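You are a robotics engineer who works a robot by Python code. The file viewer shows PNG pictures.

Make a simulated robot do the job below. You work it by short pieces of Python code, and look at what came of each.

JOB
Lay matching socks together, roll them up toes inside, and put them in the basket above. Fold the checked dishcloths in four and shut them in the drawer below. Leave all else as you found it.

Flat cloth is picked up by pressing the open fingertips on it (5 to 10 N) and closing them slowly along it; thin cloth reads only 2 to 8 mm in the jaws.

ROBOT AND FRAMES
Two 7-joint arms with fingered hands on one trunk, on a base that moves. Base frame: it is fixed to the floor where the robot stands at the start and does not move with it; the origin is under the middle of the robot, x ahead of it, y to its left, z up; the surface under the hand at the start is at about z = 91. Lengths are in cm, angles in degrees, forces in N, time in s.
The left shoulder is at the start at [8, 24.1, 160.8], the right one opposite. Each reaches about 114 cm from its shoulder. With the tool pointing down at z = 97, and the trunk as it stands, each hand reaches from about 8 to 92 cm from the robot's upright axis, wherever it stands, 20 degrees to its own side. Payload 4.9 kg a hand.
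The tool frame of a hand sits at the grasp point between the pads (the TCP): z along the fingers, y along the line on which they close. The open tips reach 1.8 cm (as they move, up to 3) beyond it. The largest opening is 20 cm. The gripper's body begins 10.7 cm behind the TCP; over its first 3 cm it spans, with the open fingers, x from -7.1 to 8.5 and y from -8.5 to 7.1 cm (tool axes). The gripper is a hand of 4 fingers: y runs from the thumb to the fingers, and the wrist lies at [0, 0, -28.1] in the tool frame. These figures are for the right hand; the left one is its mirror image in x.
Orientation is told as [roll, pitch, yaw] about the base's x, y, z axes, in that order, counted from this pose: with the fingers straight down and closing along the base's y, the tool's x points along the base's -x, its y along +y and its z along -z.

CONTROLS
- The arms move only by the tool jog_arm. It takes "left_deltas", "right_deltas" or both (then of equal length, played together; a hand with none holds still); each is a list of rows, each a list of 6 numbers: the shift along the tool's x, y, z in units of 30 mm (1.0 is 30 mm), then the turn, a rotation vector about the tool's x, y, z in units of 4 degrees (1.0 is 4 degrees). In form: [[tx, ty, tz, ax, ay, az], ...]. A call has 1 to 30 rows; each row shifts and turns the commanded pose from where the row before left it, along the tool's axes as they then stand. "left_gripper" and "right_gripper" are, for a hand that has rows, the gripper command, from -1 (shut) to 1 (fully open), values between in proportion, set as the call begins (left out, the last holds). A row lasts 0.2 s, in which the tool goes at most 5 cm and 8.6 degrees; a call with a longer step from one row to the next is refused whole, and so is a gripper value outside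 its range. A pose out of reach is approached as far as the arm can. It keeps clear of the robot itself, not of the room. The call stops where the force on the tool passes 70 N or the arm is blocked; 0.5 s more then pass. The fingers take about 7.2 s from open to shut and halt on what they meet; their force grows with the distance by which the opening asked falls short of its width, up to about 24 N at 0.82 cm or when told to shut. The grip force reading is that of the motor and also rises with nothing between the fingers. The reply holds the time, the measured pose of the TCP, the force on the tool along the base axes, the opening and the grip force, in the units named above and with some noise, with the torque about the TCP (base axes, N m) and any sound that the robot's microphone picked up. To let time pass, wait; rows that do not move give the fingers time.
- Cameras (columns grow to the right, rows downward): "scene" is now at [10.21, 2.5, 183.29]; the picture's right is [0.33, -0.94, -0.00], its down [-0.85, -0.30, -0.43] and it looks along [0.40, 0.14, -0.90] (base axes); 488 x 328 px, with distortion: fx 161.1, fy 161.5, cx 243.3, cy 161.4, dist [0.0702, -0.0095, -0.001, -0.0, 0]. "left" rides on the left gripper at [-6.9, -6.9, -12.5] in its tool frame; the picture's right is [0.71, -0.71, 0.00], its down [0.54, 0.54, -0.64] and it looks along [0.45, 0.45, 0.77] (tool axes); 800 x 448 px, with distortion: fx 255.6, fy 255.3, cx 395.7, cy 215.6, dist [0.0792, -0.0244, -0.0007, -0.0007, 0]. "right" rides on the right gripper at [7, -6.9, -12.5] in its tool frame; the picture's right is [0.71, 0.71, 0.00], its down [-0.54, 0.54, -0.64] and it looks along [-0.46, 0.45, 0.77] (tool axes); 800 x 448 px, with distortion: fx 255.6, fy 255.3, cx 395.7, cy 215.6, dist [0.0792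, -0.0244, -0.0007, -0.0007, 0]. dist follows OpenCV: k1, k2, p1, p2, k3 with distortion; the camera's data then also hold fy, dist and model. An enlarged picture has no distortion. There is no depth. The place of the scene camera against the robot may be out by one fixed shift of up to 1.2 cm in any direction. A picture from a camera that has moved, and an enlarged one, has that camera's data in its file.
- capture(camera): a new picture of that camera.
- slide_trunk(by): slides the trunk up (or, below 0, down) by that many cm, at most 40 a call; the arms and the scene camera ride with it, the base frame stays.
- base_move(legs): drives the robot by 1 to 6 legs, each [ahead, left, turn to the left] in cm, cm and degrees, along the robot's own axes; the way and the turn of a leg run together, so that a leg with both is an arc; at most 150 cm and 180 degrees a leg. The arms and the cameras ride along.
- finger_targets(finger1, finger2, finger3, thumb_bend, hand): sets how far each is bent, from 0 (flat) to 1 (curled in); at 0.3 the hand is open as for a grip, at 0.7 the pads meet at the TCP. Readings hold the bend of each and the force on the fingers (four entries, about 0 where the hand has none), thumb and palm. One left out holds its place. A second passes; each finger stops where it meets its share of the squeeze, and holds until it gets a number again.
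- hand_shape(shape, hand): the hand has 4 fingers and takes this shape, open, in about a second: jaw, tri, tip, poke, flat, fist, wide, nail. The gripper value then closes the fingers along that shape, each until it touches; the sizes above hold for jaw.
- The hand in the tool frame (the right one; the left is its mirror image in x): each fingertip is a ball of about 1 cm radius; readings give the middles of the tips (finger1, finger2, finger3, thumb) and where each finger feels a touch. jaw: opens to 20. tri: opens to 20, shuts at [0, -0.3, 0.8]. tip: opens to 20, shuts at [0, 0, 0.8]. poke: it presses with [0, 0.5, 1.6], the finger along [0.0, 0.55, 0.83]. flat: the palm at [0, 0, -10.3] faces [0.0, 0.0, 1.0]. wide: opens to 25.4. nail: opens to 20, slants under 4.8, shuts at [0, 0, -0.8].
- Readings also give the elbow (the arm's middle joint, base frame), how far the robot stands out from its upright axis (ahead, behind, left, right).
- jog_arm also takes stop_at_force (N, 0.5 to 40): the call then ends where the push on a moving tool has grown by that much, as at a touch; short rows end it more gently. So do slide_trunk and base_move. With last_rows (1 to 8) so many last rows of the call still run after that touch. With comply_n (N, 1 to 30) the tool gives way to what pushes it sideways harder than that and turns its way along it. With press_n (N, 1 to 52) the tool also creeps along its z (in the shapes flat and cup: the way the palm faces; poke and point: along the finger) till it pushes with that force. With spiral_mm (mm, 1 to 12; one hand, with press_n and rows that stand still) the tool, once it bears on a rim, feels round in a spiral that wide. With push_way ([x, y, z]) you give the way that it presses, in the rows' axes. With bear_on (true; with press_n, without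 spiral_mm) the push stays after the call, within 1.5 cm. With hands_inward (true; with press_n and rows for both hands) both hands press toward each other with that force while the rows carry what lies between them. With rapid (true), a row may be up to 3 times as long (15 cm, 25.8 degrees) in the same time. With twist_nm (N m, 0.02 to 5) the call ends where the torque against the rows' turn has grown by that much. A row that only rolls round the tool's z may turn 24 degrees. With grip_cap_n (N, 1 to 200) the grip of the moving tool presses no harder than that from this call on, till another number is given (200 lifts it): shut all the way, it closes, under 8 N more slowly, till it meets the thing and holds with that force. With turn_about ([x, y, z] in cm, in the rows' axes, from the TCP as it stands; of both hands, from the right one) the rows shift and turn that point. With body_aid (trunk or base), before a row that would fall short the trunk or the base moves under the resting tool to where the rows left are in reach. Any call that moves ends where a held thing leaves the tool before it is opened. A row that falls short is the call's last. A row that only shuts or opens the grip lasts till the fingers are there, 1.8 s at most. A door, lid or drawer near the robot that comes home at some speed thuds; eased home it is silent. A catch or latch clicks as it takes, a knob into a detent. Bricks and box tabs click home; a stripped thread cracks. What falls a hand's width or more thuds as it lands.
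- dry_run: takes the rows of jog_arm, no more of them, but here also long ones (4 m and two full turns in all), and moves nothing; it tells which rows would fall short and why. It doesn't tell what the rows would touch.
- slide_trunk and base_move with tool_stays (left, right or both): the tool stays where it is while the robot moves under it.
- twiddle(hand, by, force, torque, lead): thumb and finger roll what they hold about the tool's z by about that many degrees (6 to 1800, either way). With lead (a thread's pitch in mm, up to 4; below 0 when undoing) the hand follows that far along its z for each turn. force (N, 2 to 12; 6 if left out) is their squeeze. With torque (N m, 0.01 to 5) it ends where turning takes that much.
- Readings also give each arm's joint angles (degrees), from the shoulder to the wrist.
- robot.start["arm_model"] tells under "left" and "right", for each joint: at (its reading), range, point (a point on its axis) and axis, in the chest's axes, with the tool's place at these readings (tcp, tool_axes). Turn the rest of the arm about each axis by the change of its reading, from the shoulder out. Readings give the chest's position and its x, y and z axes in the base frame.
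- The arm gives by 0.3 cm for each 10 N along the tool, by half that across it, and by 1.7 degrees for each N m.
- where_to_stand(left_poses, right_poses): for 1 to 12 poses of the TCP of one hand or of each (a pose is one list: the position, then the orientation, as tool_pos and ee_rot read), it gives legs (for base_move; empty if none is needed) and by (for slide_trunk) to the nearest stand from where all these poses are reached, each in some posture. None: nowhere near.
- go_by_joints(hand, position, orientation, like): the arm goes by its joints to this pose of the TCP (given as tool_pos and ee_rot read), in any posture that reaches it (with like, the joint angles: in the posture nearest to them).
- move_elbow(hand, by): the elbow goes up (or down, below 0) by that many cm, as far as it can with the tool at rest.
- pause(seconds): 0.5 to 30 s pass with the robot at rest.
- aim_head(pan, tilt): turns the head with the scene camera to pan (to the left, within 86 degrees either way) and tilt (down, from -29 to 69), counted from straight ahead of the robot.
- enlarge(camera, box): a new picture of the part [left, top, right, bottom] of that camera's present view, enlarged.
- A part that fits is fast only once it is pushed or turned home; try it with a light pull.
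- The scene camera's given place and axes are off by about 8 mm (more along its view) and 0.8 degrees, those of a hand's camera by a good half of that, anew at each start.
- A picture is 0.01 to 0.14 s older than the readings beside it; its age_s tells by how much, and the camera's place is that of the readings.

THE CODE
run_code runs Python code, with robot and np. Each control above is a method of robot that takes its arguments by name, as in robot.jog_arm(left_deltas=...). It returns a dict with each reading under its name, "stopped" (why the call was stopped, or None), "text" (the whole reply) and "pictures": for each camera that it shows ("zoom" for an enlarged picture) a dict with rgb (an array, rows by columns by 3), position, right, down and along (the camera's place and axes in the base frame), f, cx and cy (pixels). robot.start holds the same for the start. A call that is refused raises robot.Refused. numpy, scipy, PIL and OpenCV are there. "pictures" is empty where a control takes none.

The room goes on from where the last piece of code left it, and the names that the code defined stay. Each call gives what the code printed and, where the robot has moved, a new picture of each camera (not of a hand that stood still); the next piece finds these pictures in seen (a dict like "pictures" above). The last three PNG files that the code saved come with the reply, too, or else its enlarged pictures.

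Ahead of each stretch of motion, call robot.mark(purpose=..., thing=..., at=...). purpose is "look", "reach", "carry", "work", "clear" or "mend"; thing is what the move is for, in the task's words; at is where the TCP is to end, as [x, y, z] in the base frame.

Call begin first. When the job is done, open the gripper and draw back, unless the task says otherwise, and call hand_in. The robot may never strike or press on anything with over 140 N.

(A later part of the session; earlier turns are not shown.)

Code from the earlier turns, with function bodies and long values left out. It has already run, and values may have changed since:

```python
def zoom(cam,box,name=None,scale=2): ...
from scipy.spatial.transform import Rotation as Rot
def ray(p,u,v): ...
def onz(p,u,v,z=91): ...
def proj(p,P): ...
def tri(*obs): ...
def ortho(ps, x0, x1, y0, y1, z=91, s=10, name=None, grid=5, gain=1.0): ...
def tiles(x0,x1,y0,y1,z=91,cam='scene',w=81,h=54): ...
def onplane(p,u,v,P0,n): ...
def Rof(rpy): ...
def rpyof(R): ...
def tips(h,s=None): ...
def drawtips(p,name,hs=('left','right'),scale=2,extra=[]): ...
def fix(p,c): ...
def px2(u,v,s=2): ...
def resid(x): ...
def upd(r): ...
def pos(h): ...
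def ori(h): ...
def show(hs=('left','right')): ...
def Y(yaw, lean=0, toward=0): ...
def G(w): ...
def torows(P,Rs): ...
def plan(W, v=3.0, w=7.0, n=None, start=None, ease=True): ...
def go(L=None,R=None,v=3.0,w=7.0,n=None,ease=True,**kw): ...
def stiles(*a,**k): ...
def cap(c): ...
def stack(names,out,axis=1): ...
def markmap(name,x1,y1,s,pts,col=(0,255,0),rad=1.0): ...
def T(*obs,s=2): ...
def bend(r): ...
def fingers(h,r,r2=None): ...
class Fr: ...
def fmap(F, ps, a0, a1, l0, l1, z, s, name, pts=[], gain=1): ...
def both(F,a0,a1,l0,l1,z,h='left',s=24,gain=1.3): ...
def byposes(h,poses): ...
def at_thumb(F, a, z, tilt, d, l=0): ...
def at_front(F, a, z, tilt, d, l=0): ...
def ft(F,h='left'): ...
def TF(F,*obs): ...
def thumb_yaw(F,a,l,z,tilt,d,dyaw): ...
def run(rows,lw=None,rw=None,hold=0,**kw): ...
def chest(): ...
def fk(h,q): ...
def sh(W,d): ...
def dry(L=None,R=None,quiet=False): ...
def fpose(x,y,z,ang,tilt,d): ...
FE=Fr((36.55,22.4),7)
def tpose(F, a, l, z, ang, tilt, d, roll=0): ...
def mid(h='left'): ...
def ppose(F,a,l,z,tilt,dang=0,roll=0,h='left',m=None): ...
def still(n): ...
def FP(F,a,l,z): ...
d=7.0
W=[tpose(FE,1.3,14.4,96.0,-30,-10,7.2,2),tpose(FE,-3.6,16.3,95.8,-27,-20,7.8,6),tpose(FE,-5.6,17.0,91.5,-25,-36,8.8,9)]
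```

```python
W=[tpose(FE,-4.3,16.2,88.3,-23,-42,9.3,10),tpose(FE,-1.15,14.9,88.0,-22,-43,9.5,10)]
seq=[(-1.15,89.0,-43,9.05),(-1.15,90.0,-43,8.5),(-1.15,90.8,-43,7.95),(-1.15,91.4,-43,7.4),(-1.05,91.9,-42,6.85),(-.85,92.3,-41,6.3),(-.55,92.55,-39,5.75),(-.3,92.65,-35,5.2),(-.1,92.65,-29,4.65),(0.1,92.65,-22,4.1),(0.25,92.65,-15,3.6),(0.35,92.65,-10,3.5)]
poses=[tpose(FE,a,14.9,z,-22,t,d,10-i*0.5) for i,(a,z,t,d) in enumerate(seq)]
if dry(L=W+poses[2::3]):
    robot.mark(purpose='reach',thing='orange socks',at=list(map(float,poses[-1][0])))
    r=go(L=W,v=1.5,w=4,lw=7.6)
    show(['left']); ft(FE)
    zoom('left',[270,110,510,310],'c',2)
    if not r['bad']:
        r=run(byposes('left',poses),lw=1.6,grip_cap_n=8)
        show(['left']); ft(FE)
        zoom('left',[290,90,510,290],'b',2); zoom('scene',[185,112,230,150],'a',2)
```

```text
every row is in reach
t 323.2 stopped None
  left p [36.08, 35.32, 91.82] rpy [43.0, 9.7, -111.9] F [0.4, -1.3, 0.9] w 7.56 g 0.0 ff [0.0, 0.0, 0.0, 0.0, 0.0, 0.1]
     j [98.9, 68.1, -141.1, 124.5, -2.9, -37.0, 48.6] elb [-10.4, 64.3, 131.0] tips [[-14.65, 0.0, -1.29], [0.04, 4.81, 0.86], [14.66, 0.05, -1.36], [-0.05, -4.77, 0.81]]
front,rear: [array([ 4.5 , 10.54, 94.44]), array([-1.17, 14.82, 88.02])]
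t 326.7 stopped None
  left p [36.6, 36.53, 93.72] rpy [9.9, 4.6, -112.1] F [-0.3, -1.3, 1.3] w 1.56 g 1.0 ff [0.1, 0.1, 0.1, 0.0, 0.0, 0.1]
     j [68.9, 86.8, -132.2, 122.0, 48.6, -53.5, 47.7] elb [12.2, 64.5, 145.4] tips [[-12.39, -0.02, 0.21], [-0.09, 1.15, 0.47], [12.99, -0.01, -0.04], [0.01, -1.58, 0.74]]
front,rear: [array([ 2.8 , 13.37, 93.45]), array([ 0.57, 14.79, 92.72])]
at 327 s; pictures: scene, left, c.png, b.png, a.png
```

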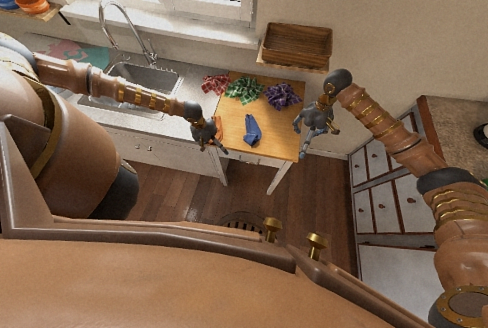

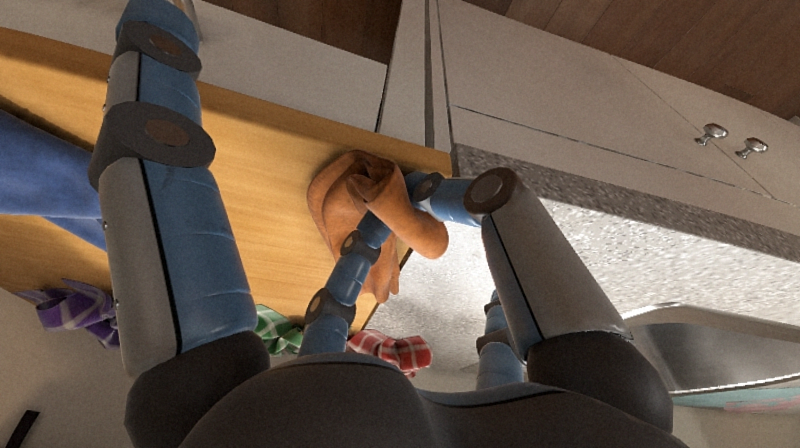

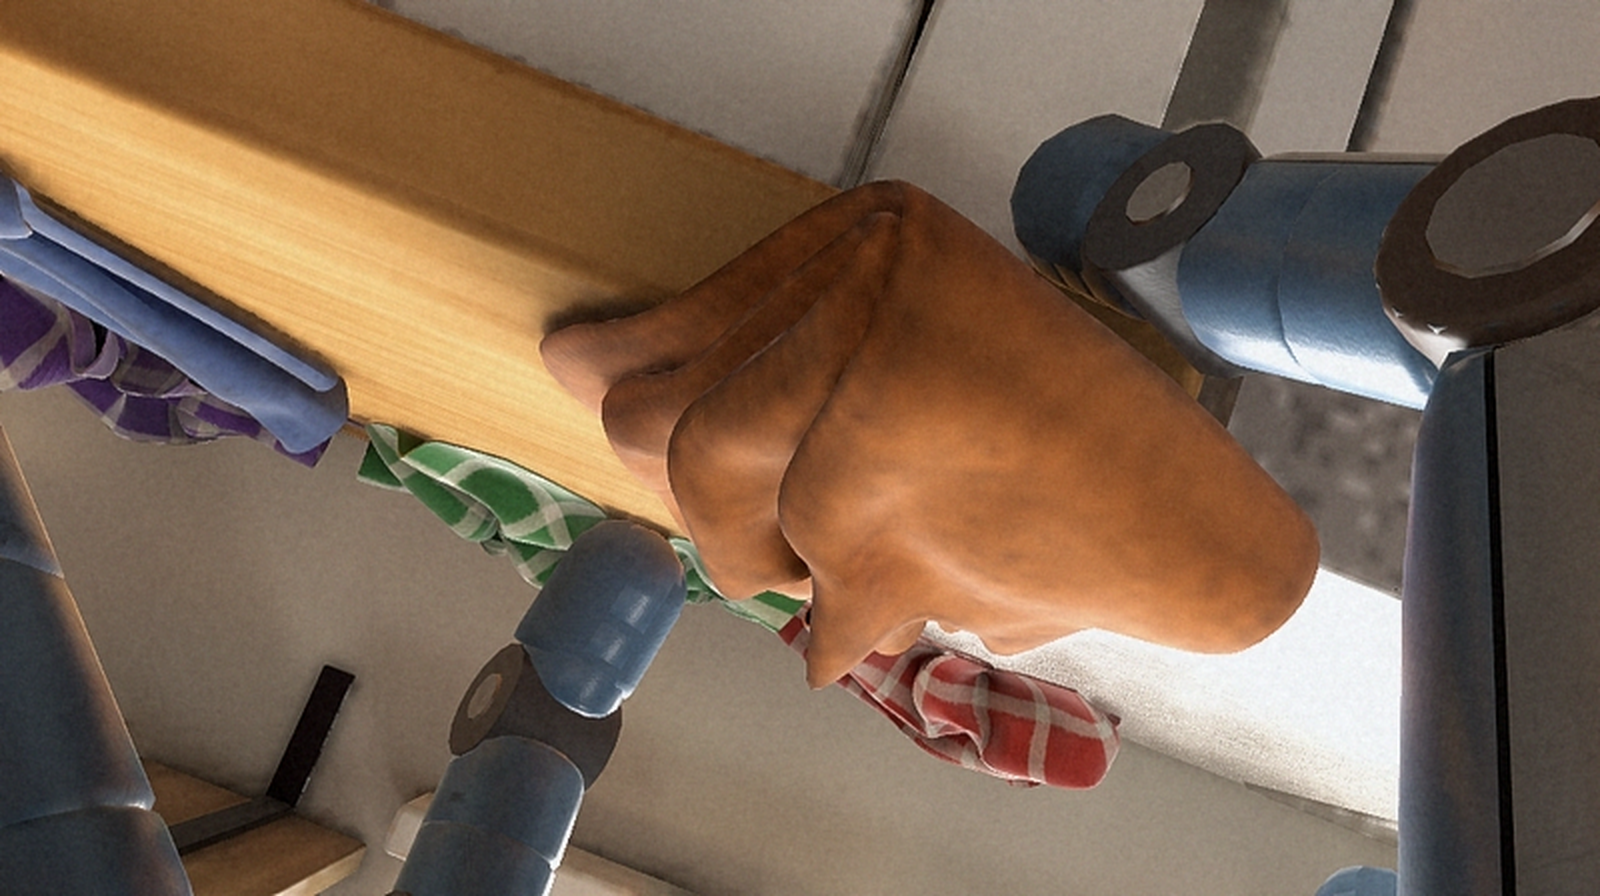

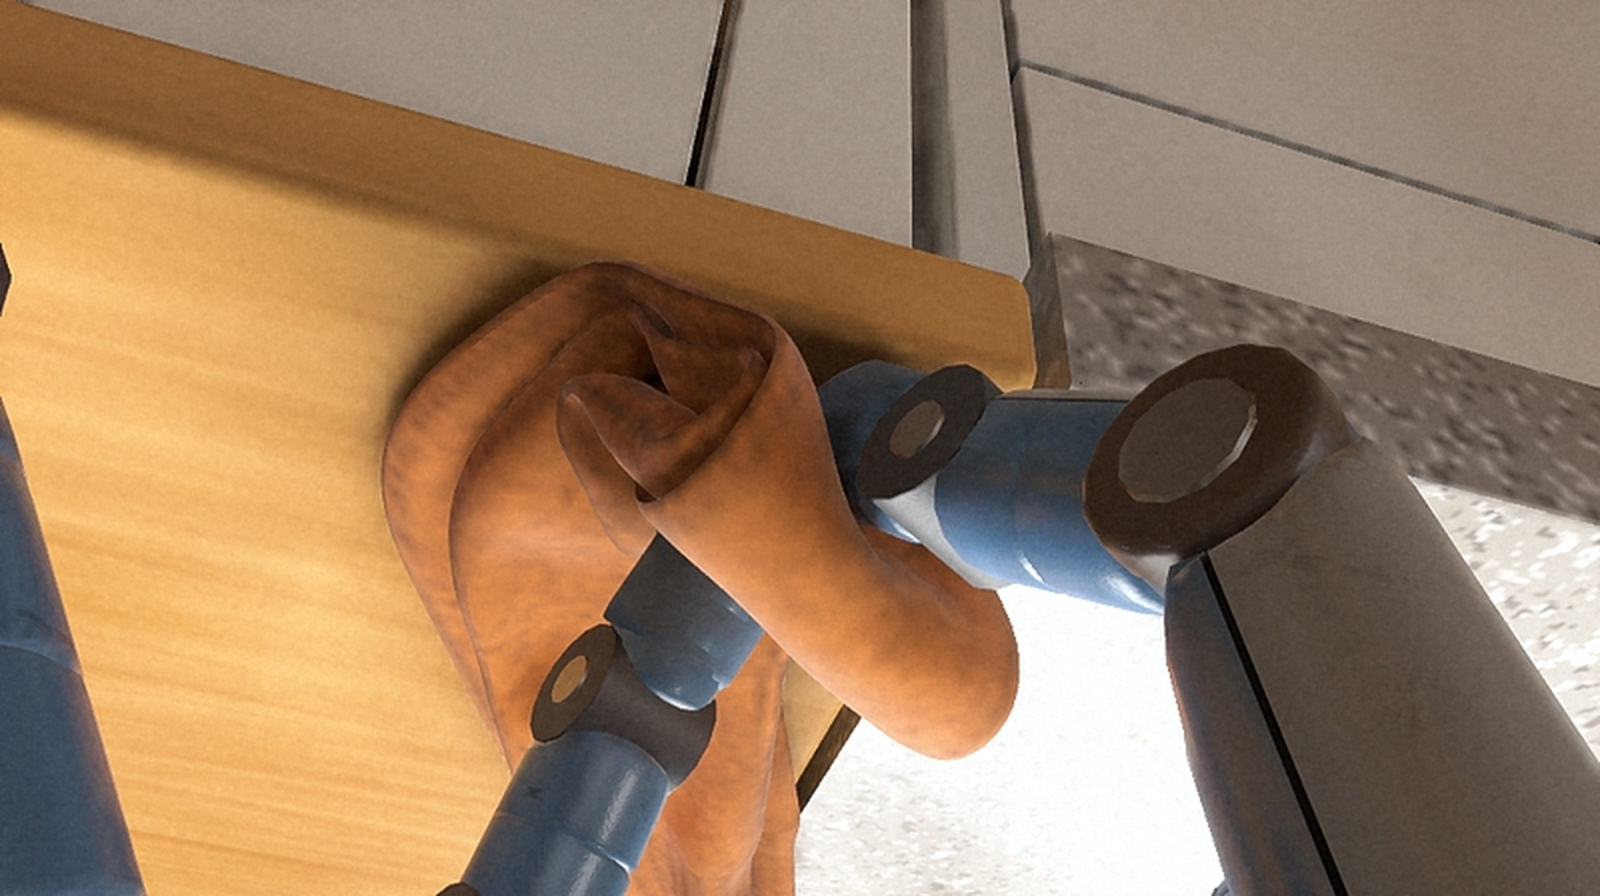

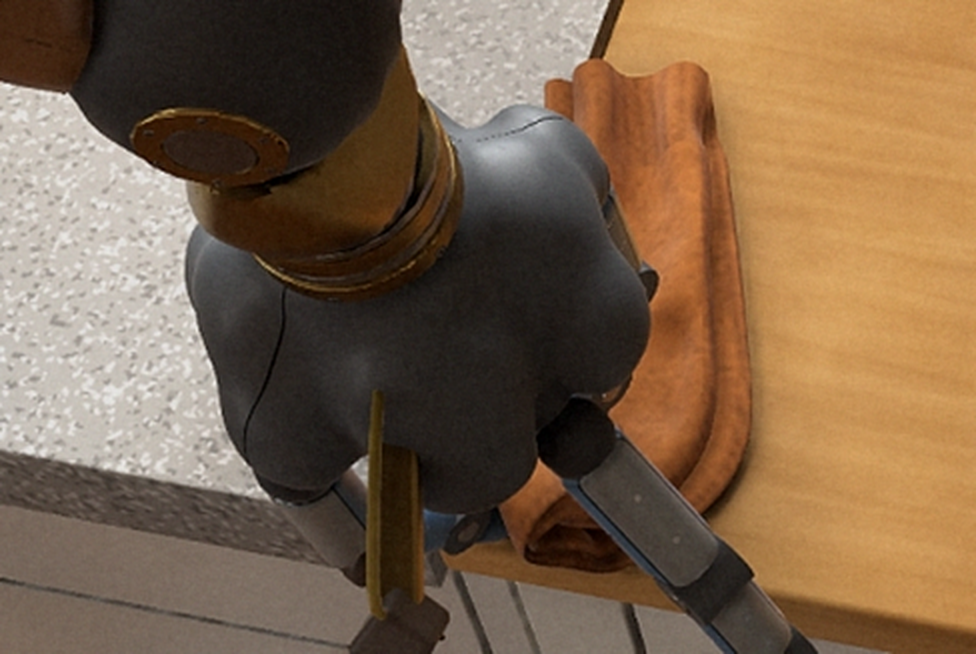

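```python
r=upd(robot.finger_targets(hand='left',finger1=0,finger3=0,finger2=0.73,thumb_bend=0.72))
show(['left']); m=mid('left'); print(m)
c=tips('left')[[1,3]].mean(0)
FA=Fr(c[:2],-22); print(c,FE.of(c))
W=[ppose(FA,0.4,0,94.1,12,0,3,m=m),ppose(FA,1.4,-0.1,94.6,33,-1,1,m=m),ppose(FA,2.2,-0.2,94.4,50,-2,0,m=m)]
if dry(L=W):
    robot.mark(purpose='work',thing='orange socks',at=list(map(float,W[-1][0])))
    r=go(L=W,v=1.0,w=6)
    show(['left']); ft(FE)
    zoom('left',[290,90,510,290],'b',2); zoom('scene',[190,112,235,150],'a',2); both(FE,-6,24,4,26,92.5,s=22)
```

```text
t 328.2 stopped None
  left p [36.6, 36.53, 93.72] rpy [9.9, 4.6, -112.1] F [-0.5, -1.2, 1.6] w 12.46 g 0.2 ff [0.1, 0.1, 0.0, 0.0, 0.1, 0.1]
     j [68.9, 86.8, -132.2, 122.1, 48.6, -53.5, 47.7] elb [12.2, 64.5, 145.4] tips [[-13.79, 0.02, -0.77], [0.01, 1.35, 0.78], [12.99, -0.01, -0.04], [0.05, -1.13, 0.74]]
[0.03 0.11 0.76]
[36.85 36.52 92.99] [ 2.02 13.98 92.99]
every row is in reach
t 332.1 stopped None
  left p [39.23, 35.23, 94.9] rpy [-49.7, 0.2, -113.8] F [-0.8, -1.3, 1.5] w 12.64 g 0.1 ff [0.0, 0.0, 0.1, 0.0, 0.0, 0.0]
     j [32.9, 78.2, -127.2, 70.8, 103.7, -99.1, 14.3] elb [31.4, 44.8, 139.3] tips [[-14.0, -0.03, -0.98], [0.01, 1.35, 0.78], [13.18, 0.0, -0.16], [0.05, -1.13, 0.74]]
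front,rear: [array([ 4.47, 12.28, 93.37]), array([ 3.14, 13.11, 95.28])]
at 332 s; pictures: scene, left, b.png, a.png, o.png
```

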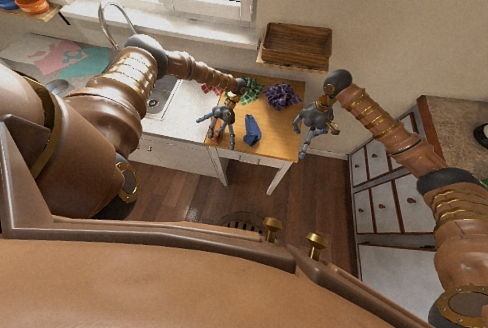

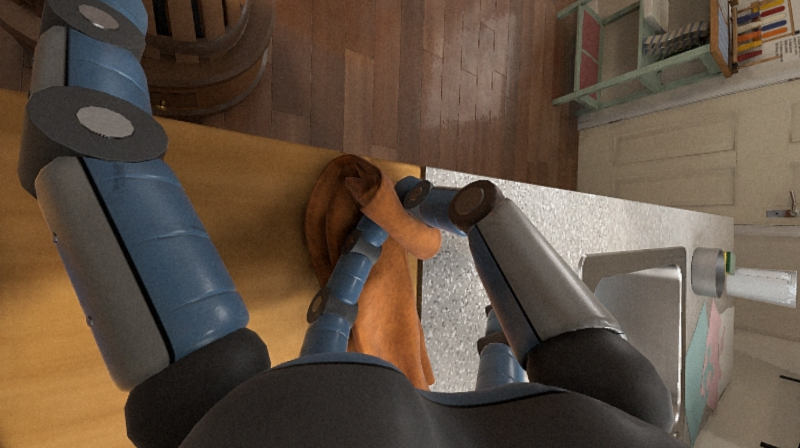

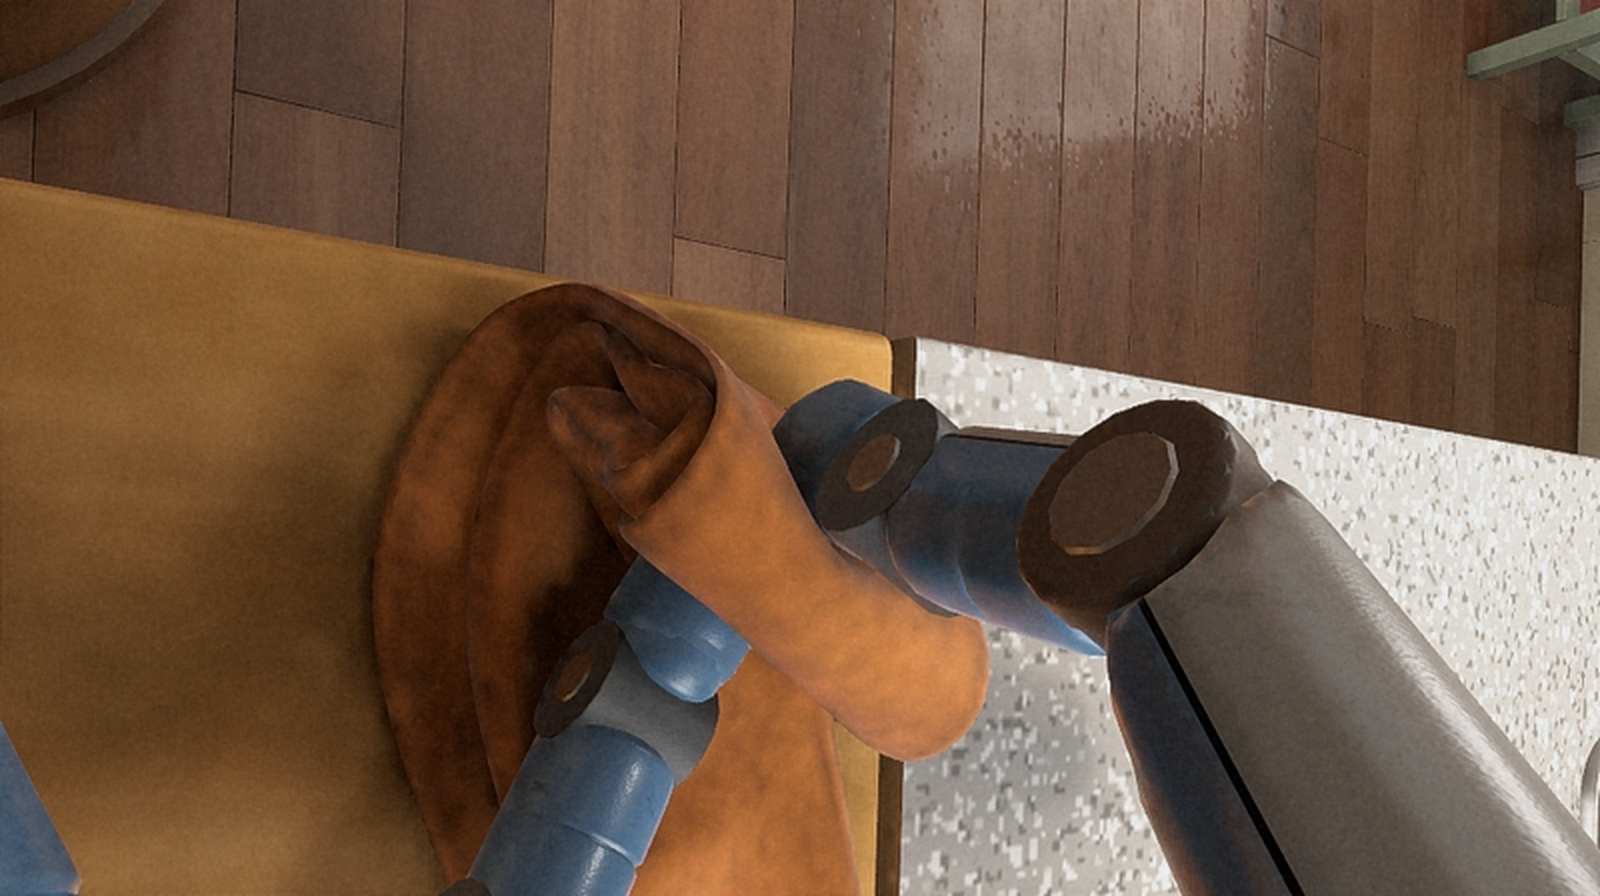

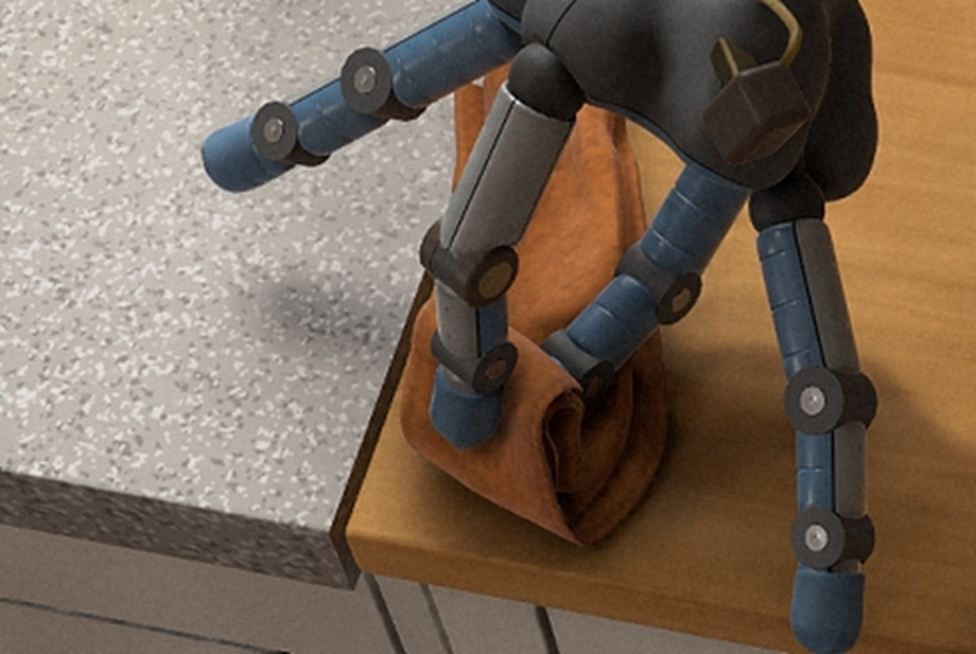

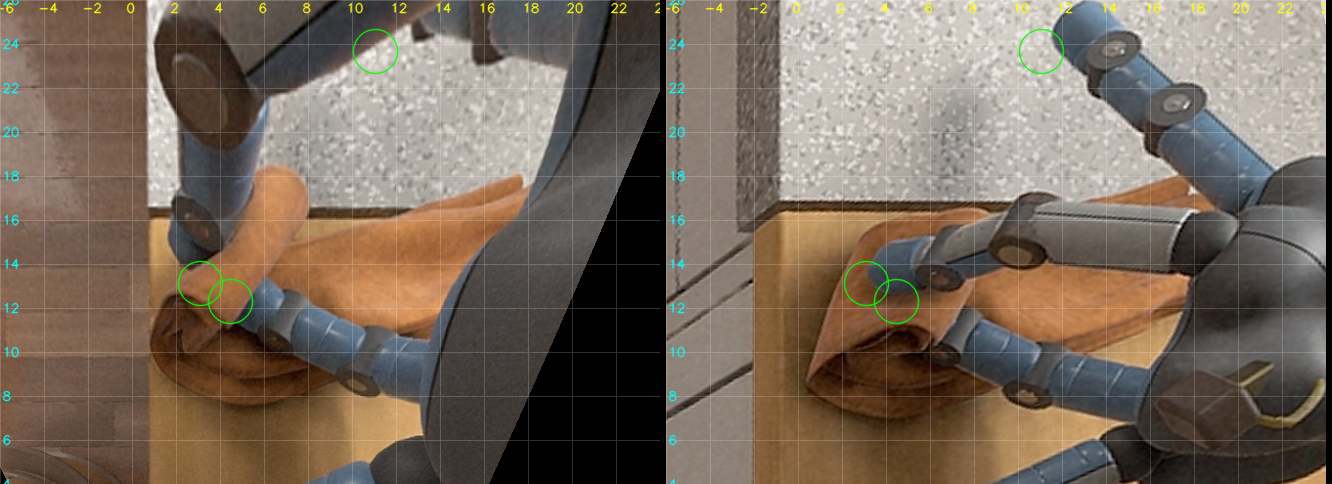

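```python
a0,l0,_=FE.of(tips('left')[3]); a0+=0.3; l0-=0.2
seq=[(95.35,42,2.9),(95.3,34,3.4),(95.15,26,3.9),(94.7,18,4.0),(94.2,10,4.0),(93.7,2,4.0),(93.35,-3,4.0)]
poses=[tpose(FE,a0,l0,z,-22,t,d,0) for z,t,d in seq]
robot.mark(purpose='work',thing='orange socks',at=list(map(float,poses[-1][0])))
r=run(byposes('left',poses),lw=2.1); show(['left']); ft(FE)
seq=[(-4,4.5),(-4,5.05),(-4,5.6),(-4,6.15),(-4,6.7),(-4,7.0)]
poses=[tpose(FE,a0,l0,93.3,-20,t,d,0) for t,d in seq]
r=run(byposes('left',poses),lw=5.1); show(['left']); ft(FE)
zoom('left',[290,70,510,290],'b',2); zoom('scene',[190,112,235,150],'a',2); both(FE,-6,24,4,26,92.5,s=22)
```

```text
t 334.1 stopped None
  left p [40.18, 34.9, 94.27] rpy [2.4, 0.0, -112.3] F [0.4, -0.9, 2.6] w 2.07 g 0.7 ff [0.0, 0.1, 0.1, 0.0, 0.1, 0.0]
     j [63.1, 85.9, -126.3, 113.1, 67.9, -56.9, 35.7] elb [16.4, 62.2, 145.1] tips [[-13.6, 0.06, -0.51], [0.01, 1.63, 0.74], [13.57, -0.01, -0.46], [0.04, -1.87, 0.65]]
front,rear: [array([ 6.58, 11.16, 93.6 ]), array([ 3.54, 12.9 , 93.54])]
t 335.9 stopped None
  left p [41.56, 34.57, 94.33] rpy [4.1, -0.3, -110.0] F [-1.1, -1.5, 2.6] w 5.05 g 0.1 ff [0.0, 0.0, 0.0, 0.0, 0.0, 0.0]
     j [63.2, 85.0, -125.2, 112.2, 67.0, -56.5, 37.5] elb [16.3, 62.2, 144.4] tips [[-14.45, 0.05, -1.18], [0.08, 3.58, 0.78], [14.42, 0.03, -1.08], [-0.06, -3.64, 0.93]]
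front,rear: [array([ 9.72,  9.89, 93.81]), array([ 3.25, 13.03, 93.14])]
at 336 s; pictures: scene, left, b.png, a.png, o.png
```

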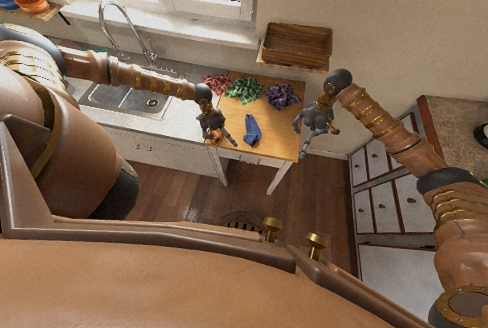

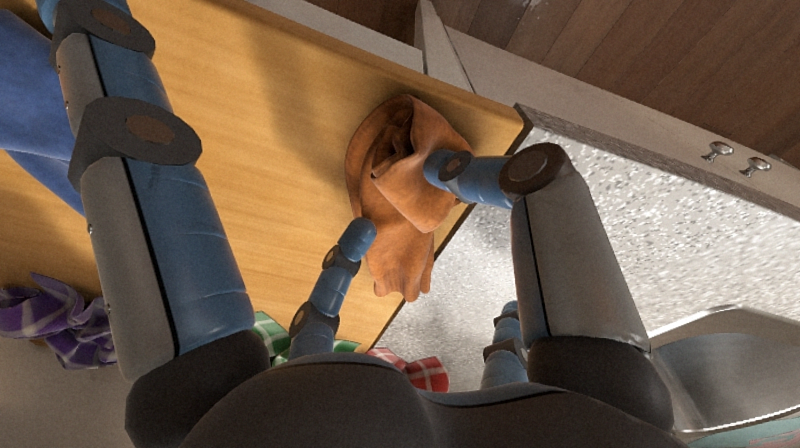

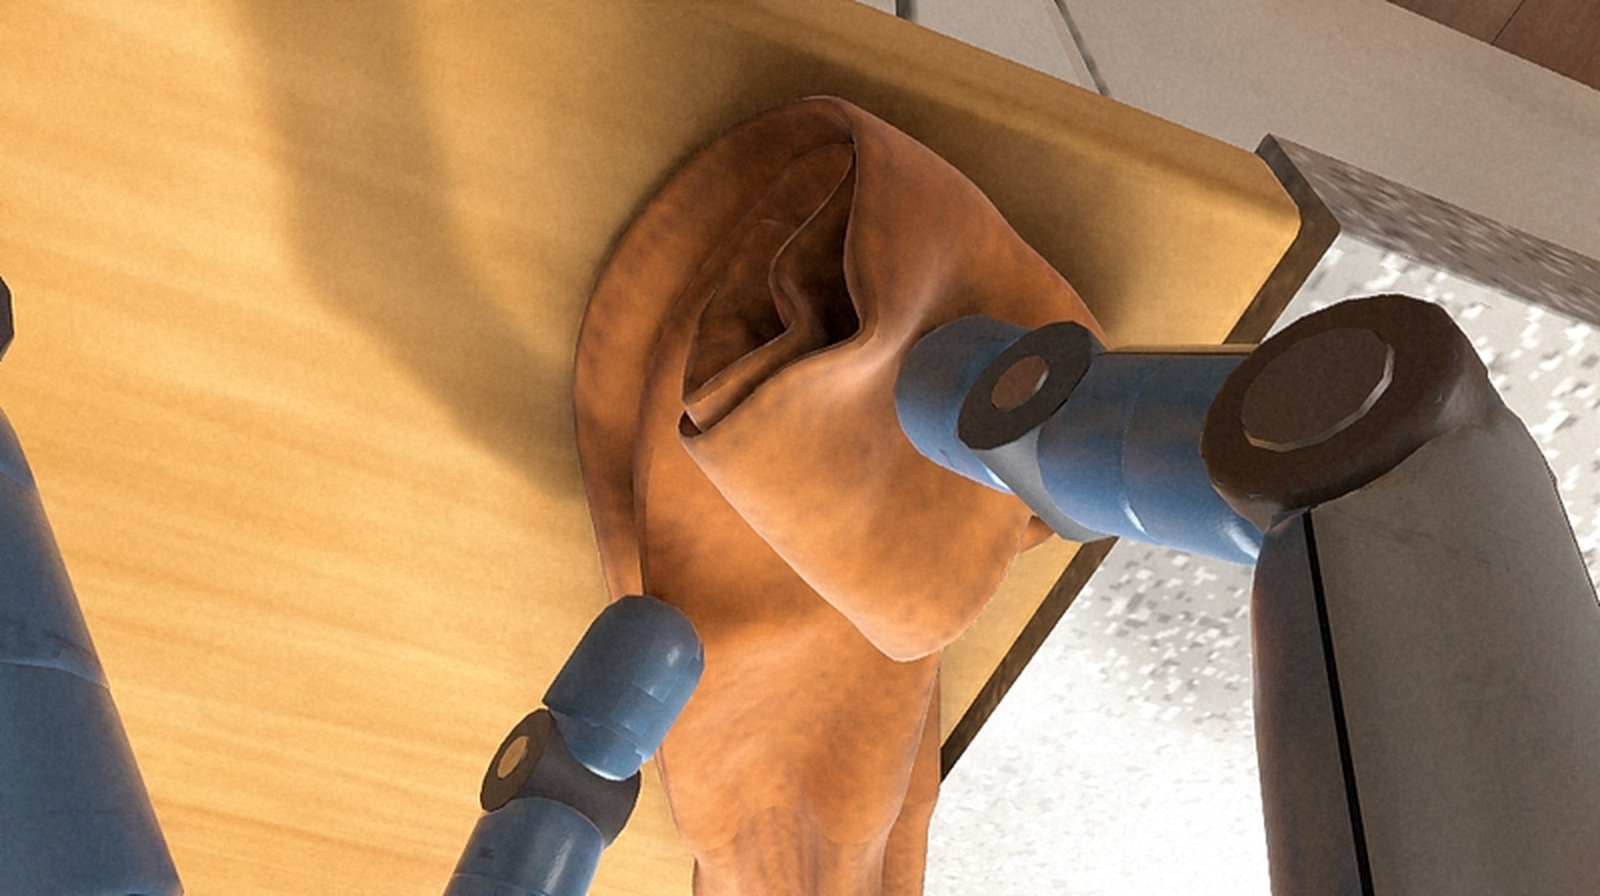

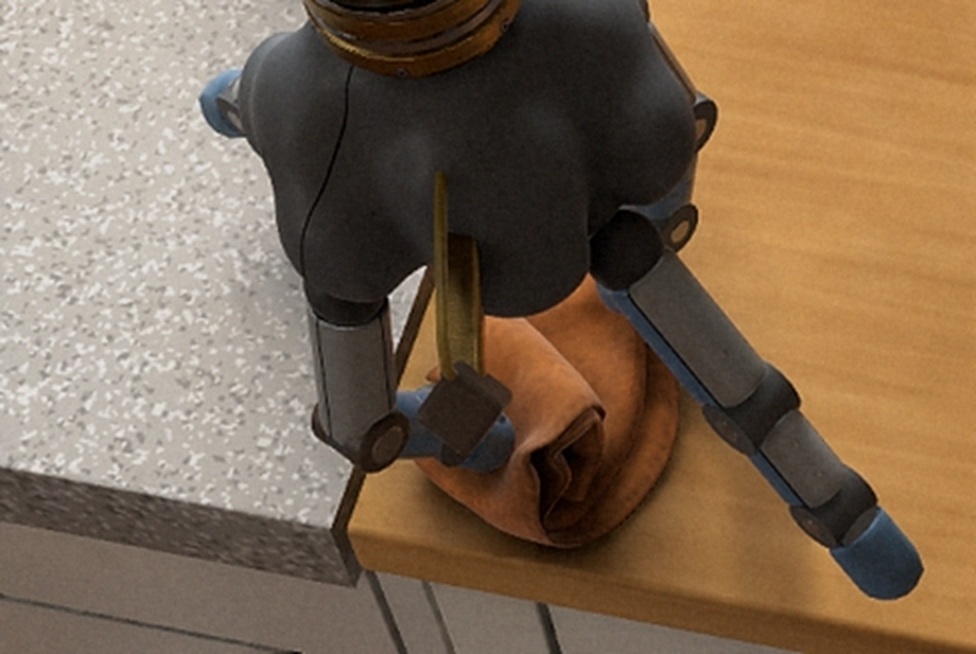

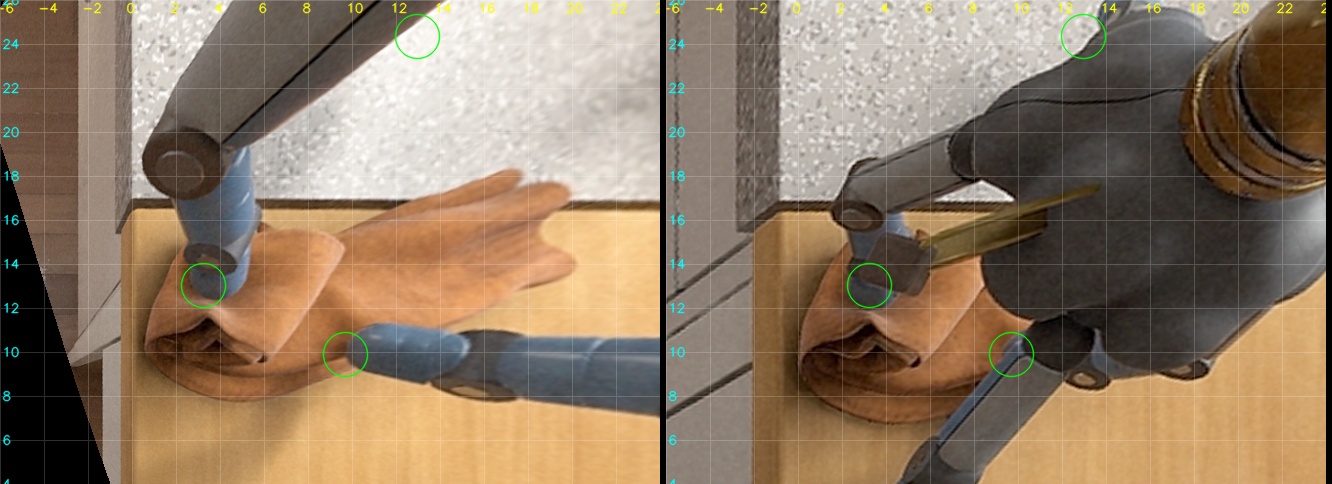

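```python
d=7.2
W=[tpose(FE,0.15,12.3,93.1,-18,-5,d)]
robot.mark(purpose='work',thing='orange socks',at=list(map(float,W[-1][0])))
r=go(L=W,v=0.9,w=4); ft(FE)
W=[tpose(FE,-0.3,12.4,96.3,-18,-8,7.3,2),tpose(FE,-3.8,13.5,96.0,-18,-20,8,6),tpose(FE,-5.6,14.0,91.7,-18,-36,9.4,9)]
if dry(L=W+[tpose(FE,-4,13,89.2,-18,-42,9.6,10),tpose(FE,-1.2,12,89,-18,-42,9.6,10)]):
    robot.mark(purpose='reach',thing='orange socks',at=list(map(float,W[-1][0])))
    r=go(L=W,v=1.6,w=5,lw=7.7)
    show(['left']); ft(FE)
    zoom('left',[270,110,510,310],'b',2); zoom('scene',[190,114,235,152],'a',2)
```

```text
front,rear: [array([ 6.69,  9.34, 93.69]), array([ 0.21, 12.23, 93.02])]
every row is in reach
t 339.9 stopped None
  left p [32.28, 33.92, 95.12] rpy [36.2, 8.8, -107.9] F [0.7, -2.4, -0.3] w 7.7 g 0.1 ff [0.1, 0.0, 0.1, 0.0, 0.1, 0.0]
     j [93.4, 73.9, -142.3, 134.2, 0.8, -51.4, 57.4] elb [-6.7, 66.2, 135.3] tips [[-14.45, 0.05, -1.18], [0.07, 4.75, 0.82], [14.42, 0.03, -1.08], [0.03, -4.79, 0.85]]
front,rear: [array([ 0.97,  9.9 , 97.25]), array([-5.65, 13.89, 91.65])]
at 340 s; pictures: scene, left, b.png, a.png
```

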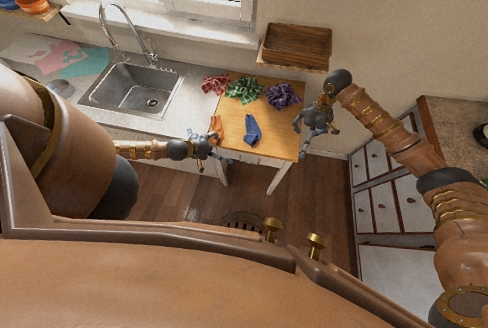

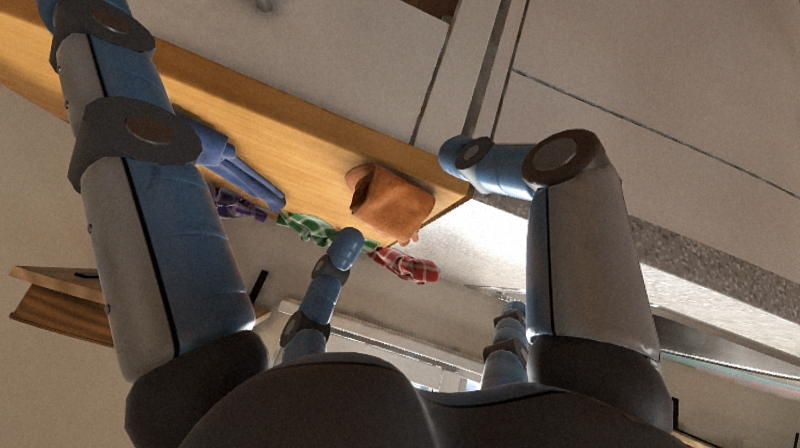

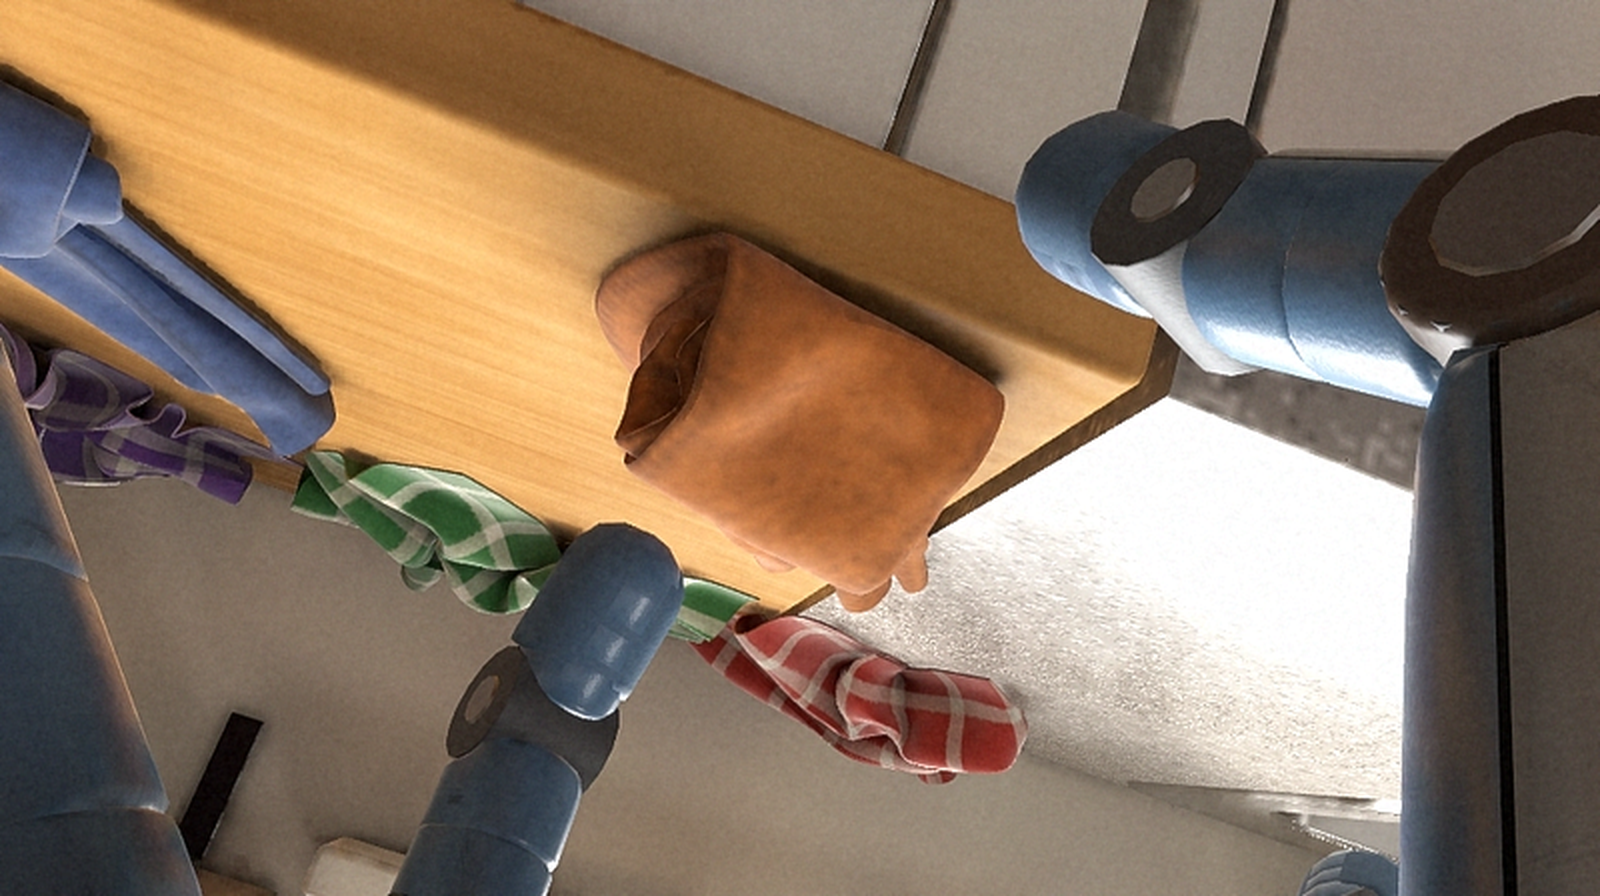

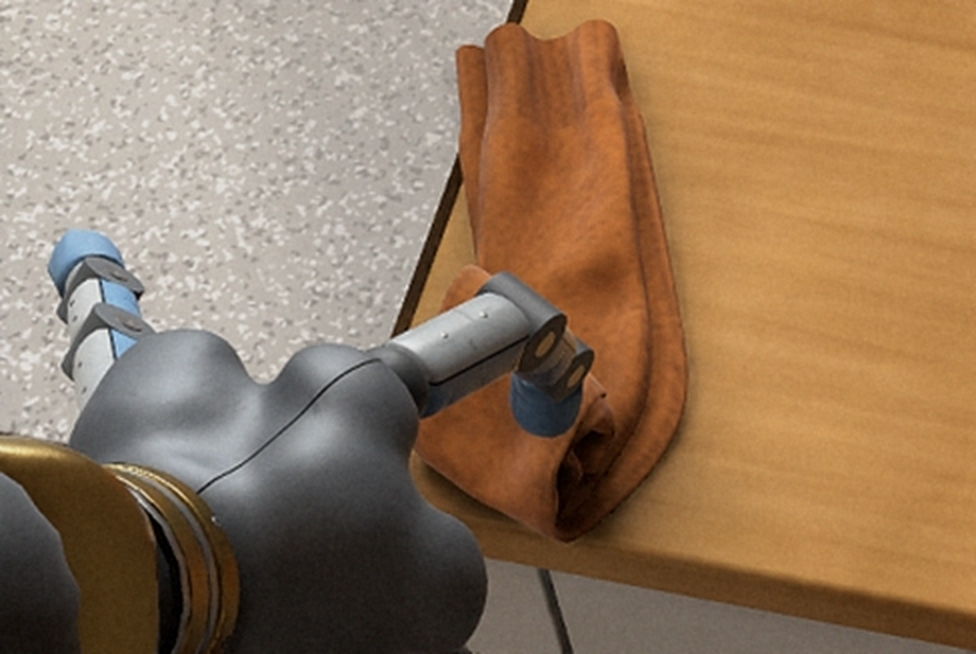

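```python
print('rear right',TF(FE,('b',727,235),('a',565,540)))
print('rear left',TF(FE,('b',1003,395),('a',412,455)))
print('front right',TF(FE,('b',625,455),('a',600,395)))
print('front left',TF(FE,('b',865,590),('a',472,266)))
print('U cuff L',TF(FE,('b',865,608),('a',505,26)), 'L cuff', TF(FE,('b',917,592),('a',465,46)))
both(FE,-6,24,4,26,92.0,s=22)
```

```text
rear right (array([-0.3 ,  9.49, 91.51]), [0.22, 0.22])
rear left (array([ 1.61, 15.24, 91.66]), [0.15, 0.15])
front right (array([ 3.49,  8.97, 94.66]), [0.28, 0.28])
front left (array([ 7.33, 14.62, 94.76]), [0.46, 0.46])
U cuff L (array([18.46, 16.93, 93.1 ]), [0.38, 0.38]) L cuff (array([18.03, 18.38, 92.15]), [0.32, 0.32])
at 340 s; pictures: o.png
```

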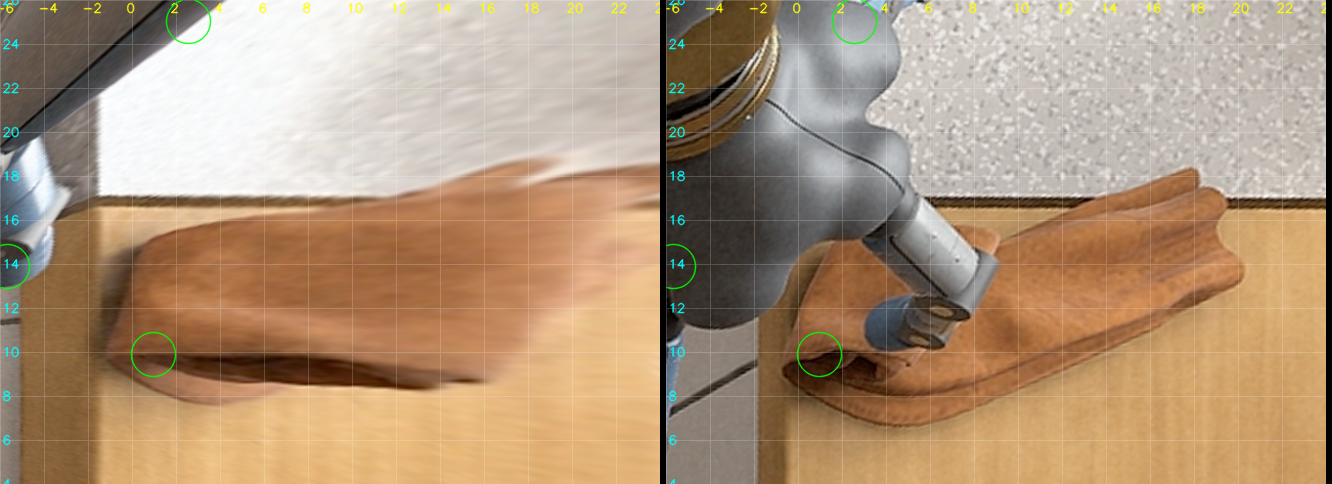

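```python
def qpose(F,a,l,z,ang,tilt,d,roll=0):
    # front finger tip at (a,l,z) of frame F
    P=F.O+F.u*a+F.v*l+[0,0,z]; H=Fr((0,0),ang); R=Rot.from_rotvec(H.u*np.radians(roll)).as_matrix()@H.R(tilt)
    return (P-R@np.array([0,d/2,0.8]),R)
d=9.55
W=[qpose(FE,3.7,11.8,96.2,-18,-34,d,9),qpose(FE,4.5,11.8,92.8,-18,-34,d,9)]
W2=[qpose(FE,1.8,11.6,92.8,-18,-34,d,9)]
if dry(L=W+W2):
    robot.mark(purpose='reach',thing='orange socks',at=list(map(float,W[-1][0])))
    r=go(L=W,v=1.0,w=4); show(['left']); ft(FE)
    robot.mark(purpose='work',thing='orange socks',at=list(map(float,W2[-1][0])))
    r=go(L=W2,v=0.8,w=4); show(['left']); ft(FE)
    zoom('left',[270,110,510,310],'b',2); zoom('scene',[190,114,235,152],'a',2)
```

```text
every row is in reach
t 342.1 stopped None
  left p [35.48, 36.4, 91.02] rpy [34.4, 9.1, -107.8] F [-0.6, -1.3, 3.6] w 7.83 g 0.1 ff [0.0, 0.0, 0.0, 0.0, 0.1, 0.1]
     j [89.4, 72.8, -140.6, 125.5, 4.0, -47.1, 57.3] elb [-3.6, 65.8, 134.5] tips [[-14.45, 0.05, -1.18], [-0.01, 5.07, 0.83], [14.42, 0.03, -1.08], [0.03, -4.79, 0.85]]
front,rear: [array([ 4.72, 11.75, 93.17]), array([-2.27, 16.  , 87.66])]
t 343.6 stopped None
  left p [32.93, 35.81, 90.89] rpy [34.2, 8.9, -107.7] F [2.7, -1.6, 7.4] w 7.85 g 0.1 ff [0.0, 0.0, 0.1, 0.1, 0.1, 0.0]
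     j [92.1, 72.4, -143.1, 127.8, 1.6, -48.2, 57.2] elb [-5.7, 65.8, 134.1] tips [[-14.45, 0.05, -1.18], [-0.01, 5.07, 0.83], [14.42, 0.03, -1.08], [0.03, -4.79, 0.85]]
front,rear: [array([ 2.13, 11.49, 93.03]), array([-4.89, 15.71, 87.54])]
at 344 s; pictures: scene, left, b.png, a.png
```

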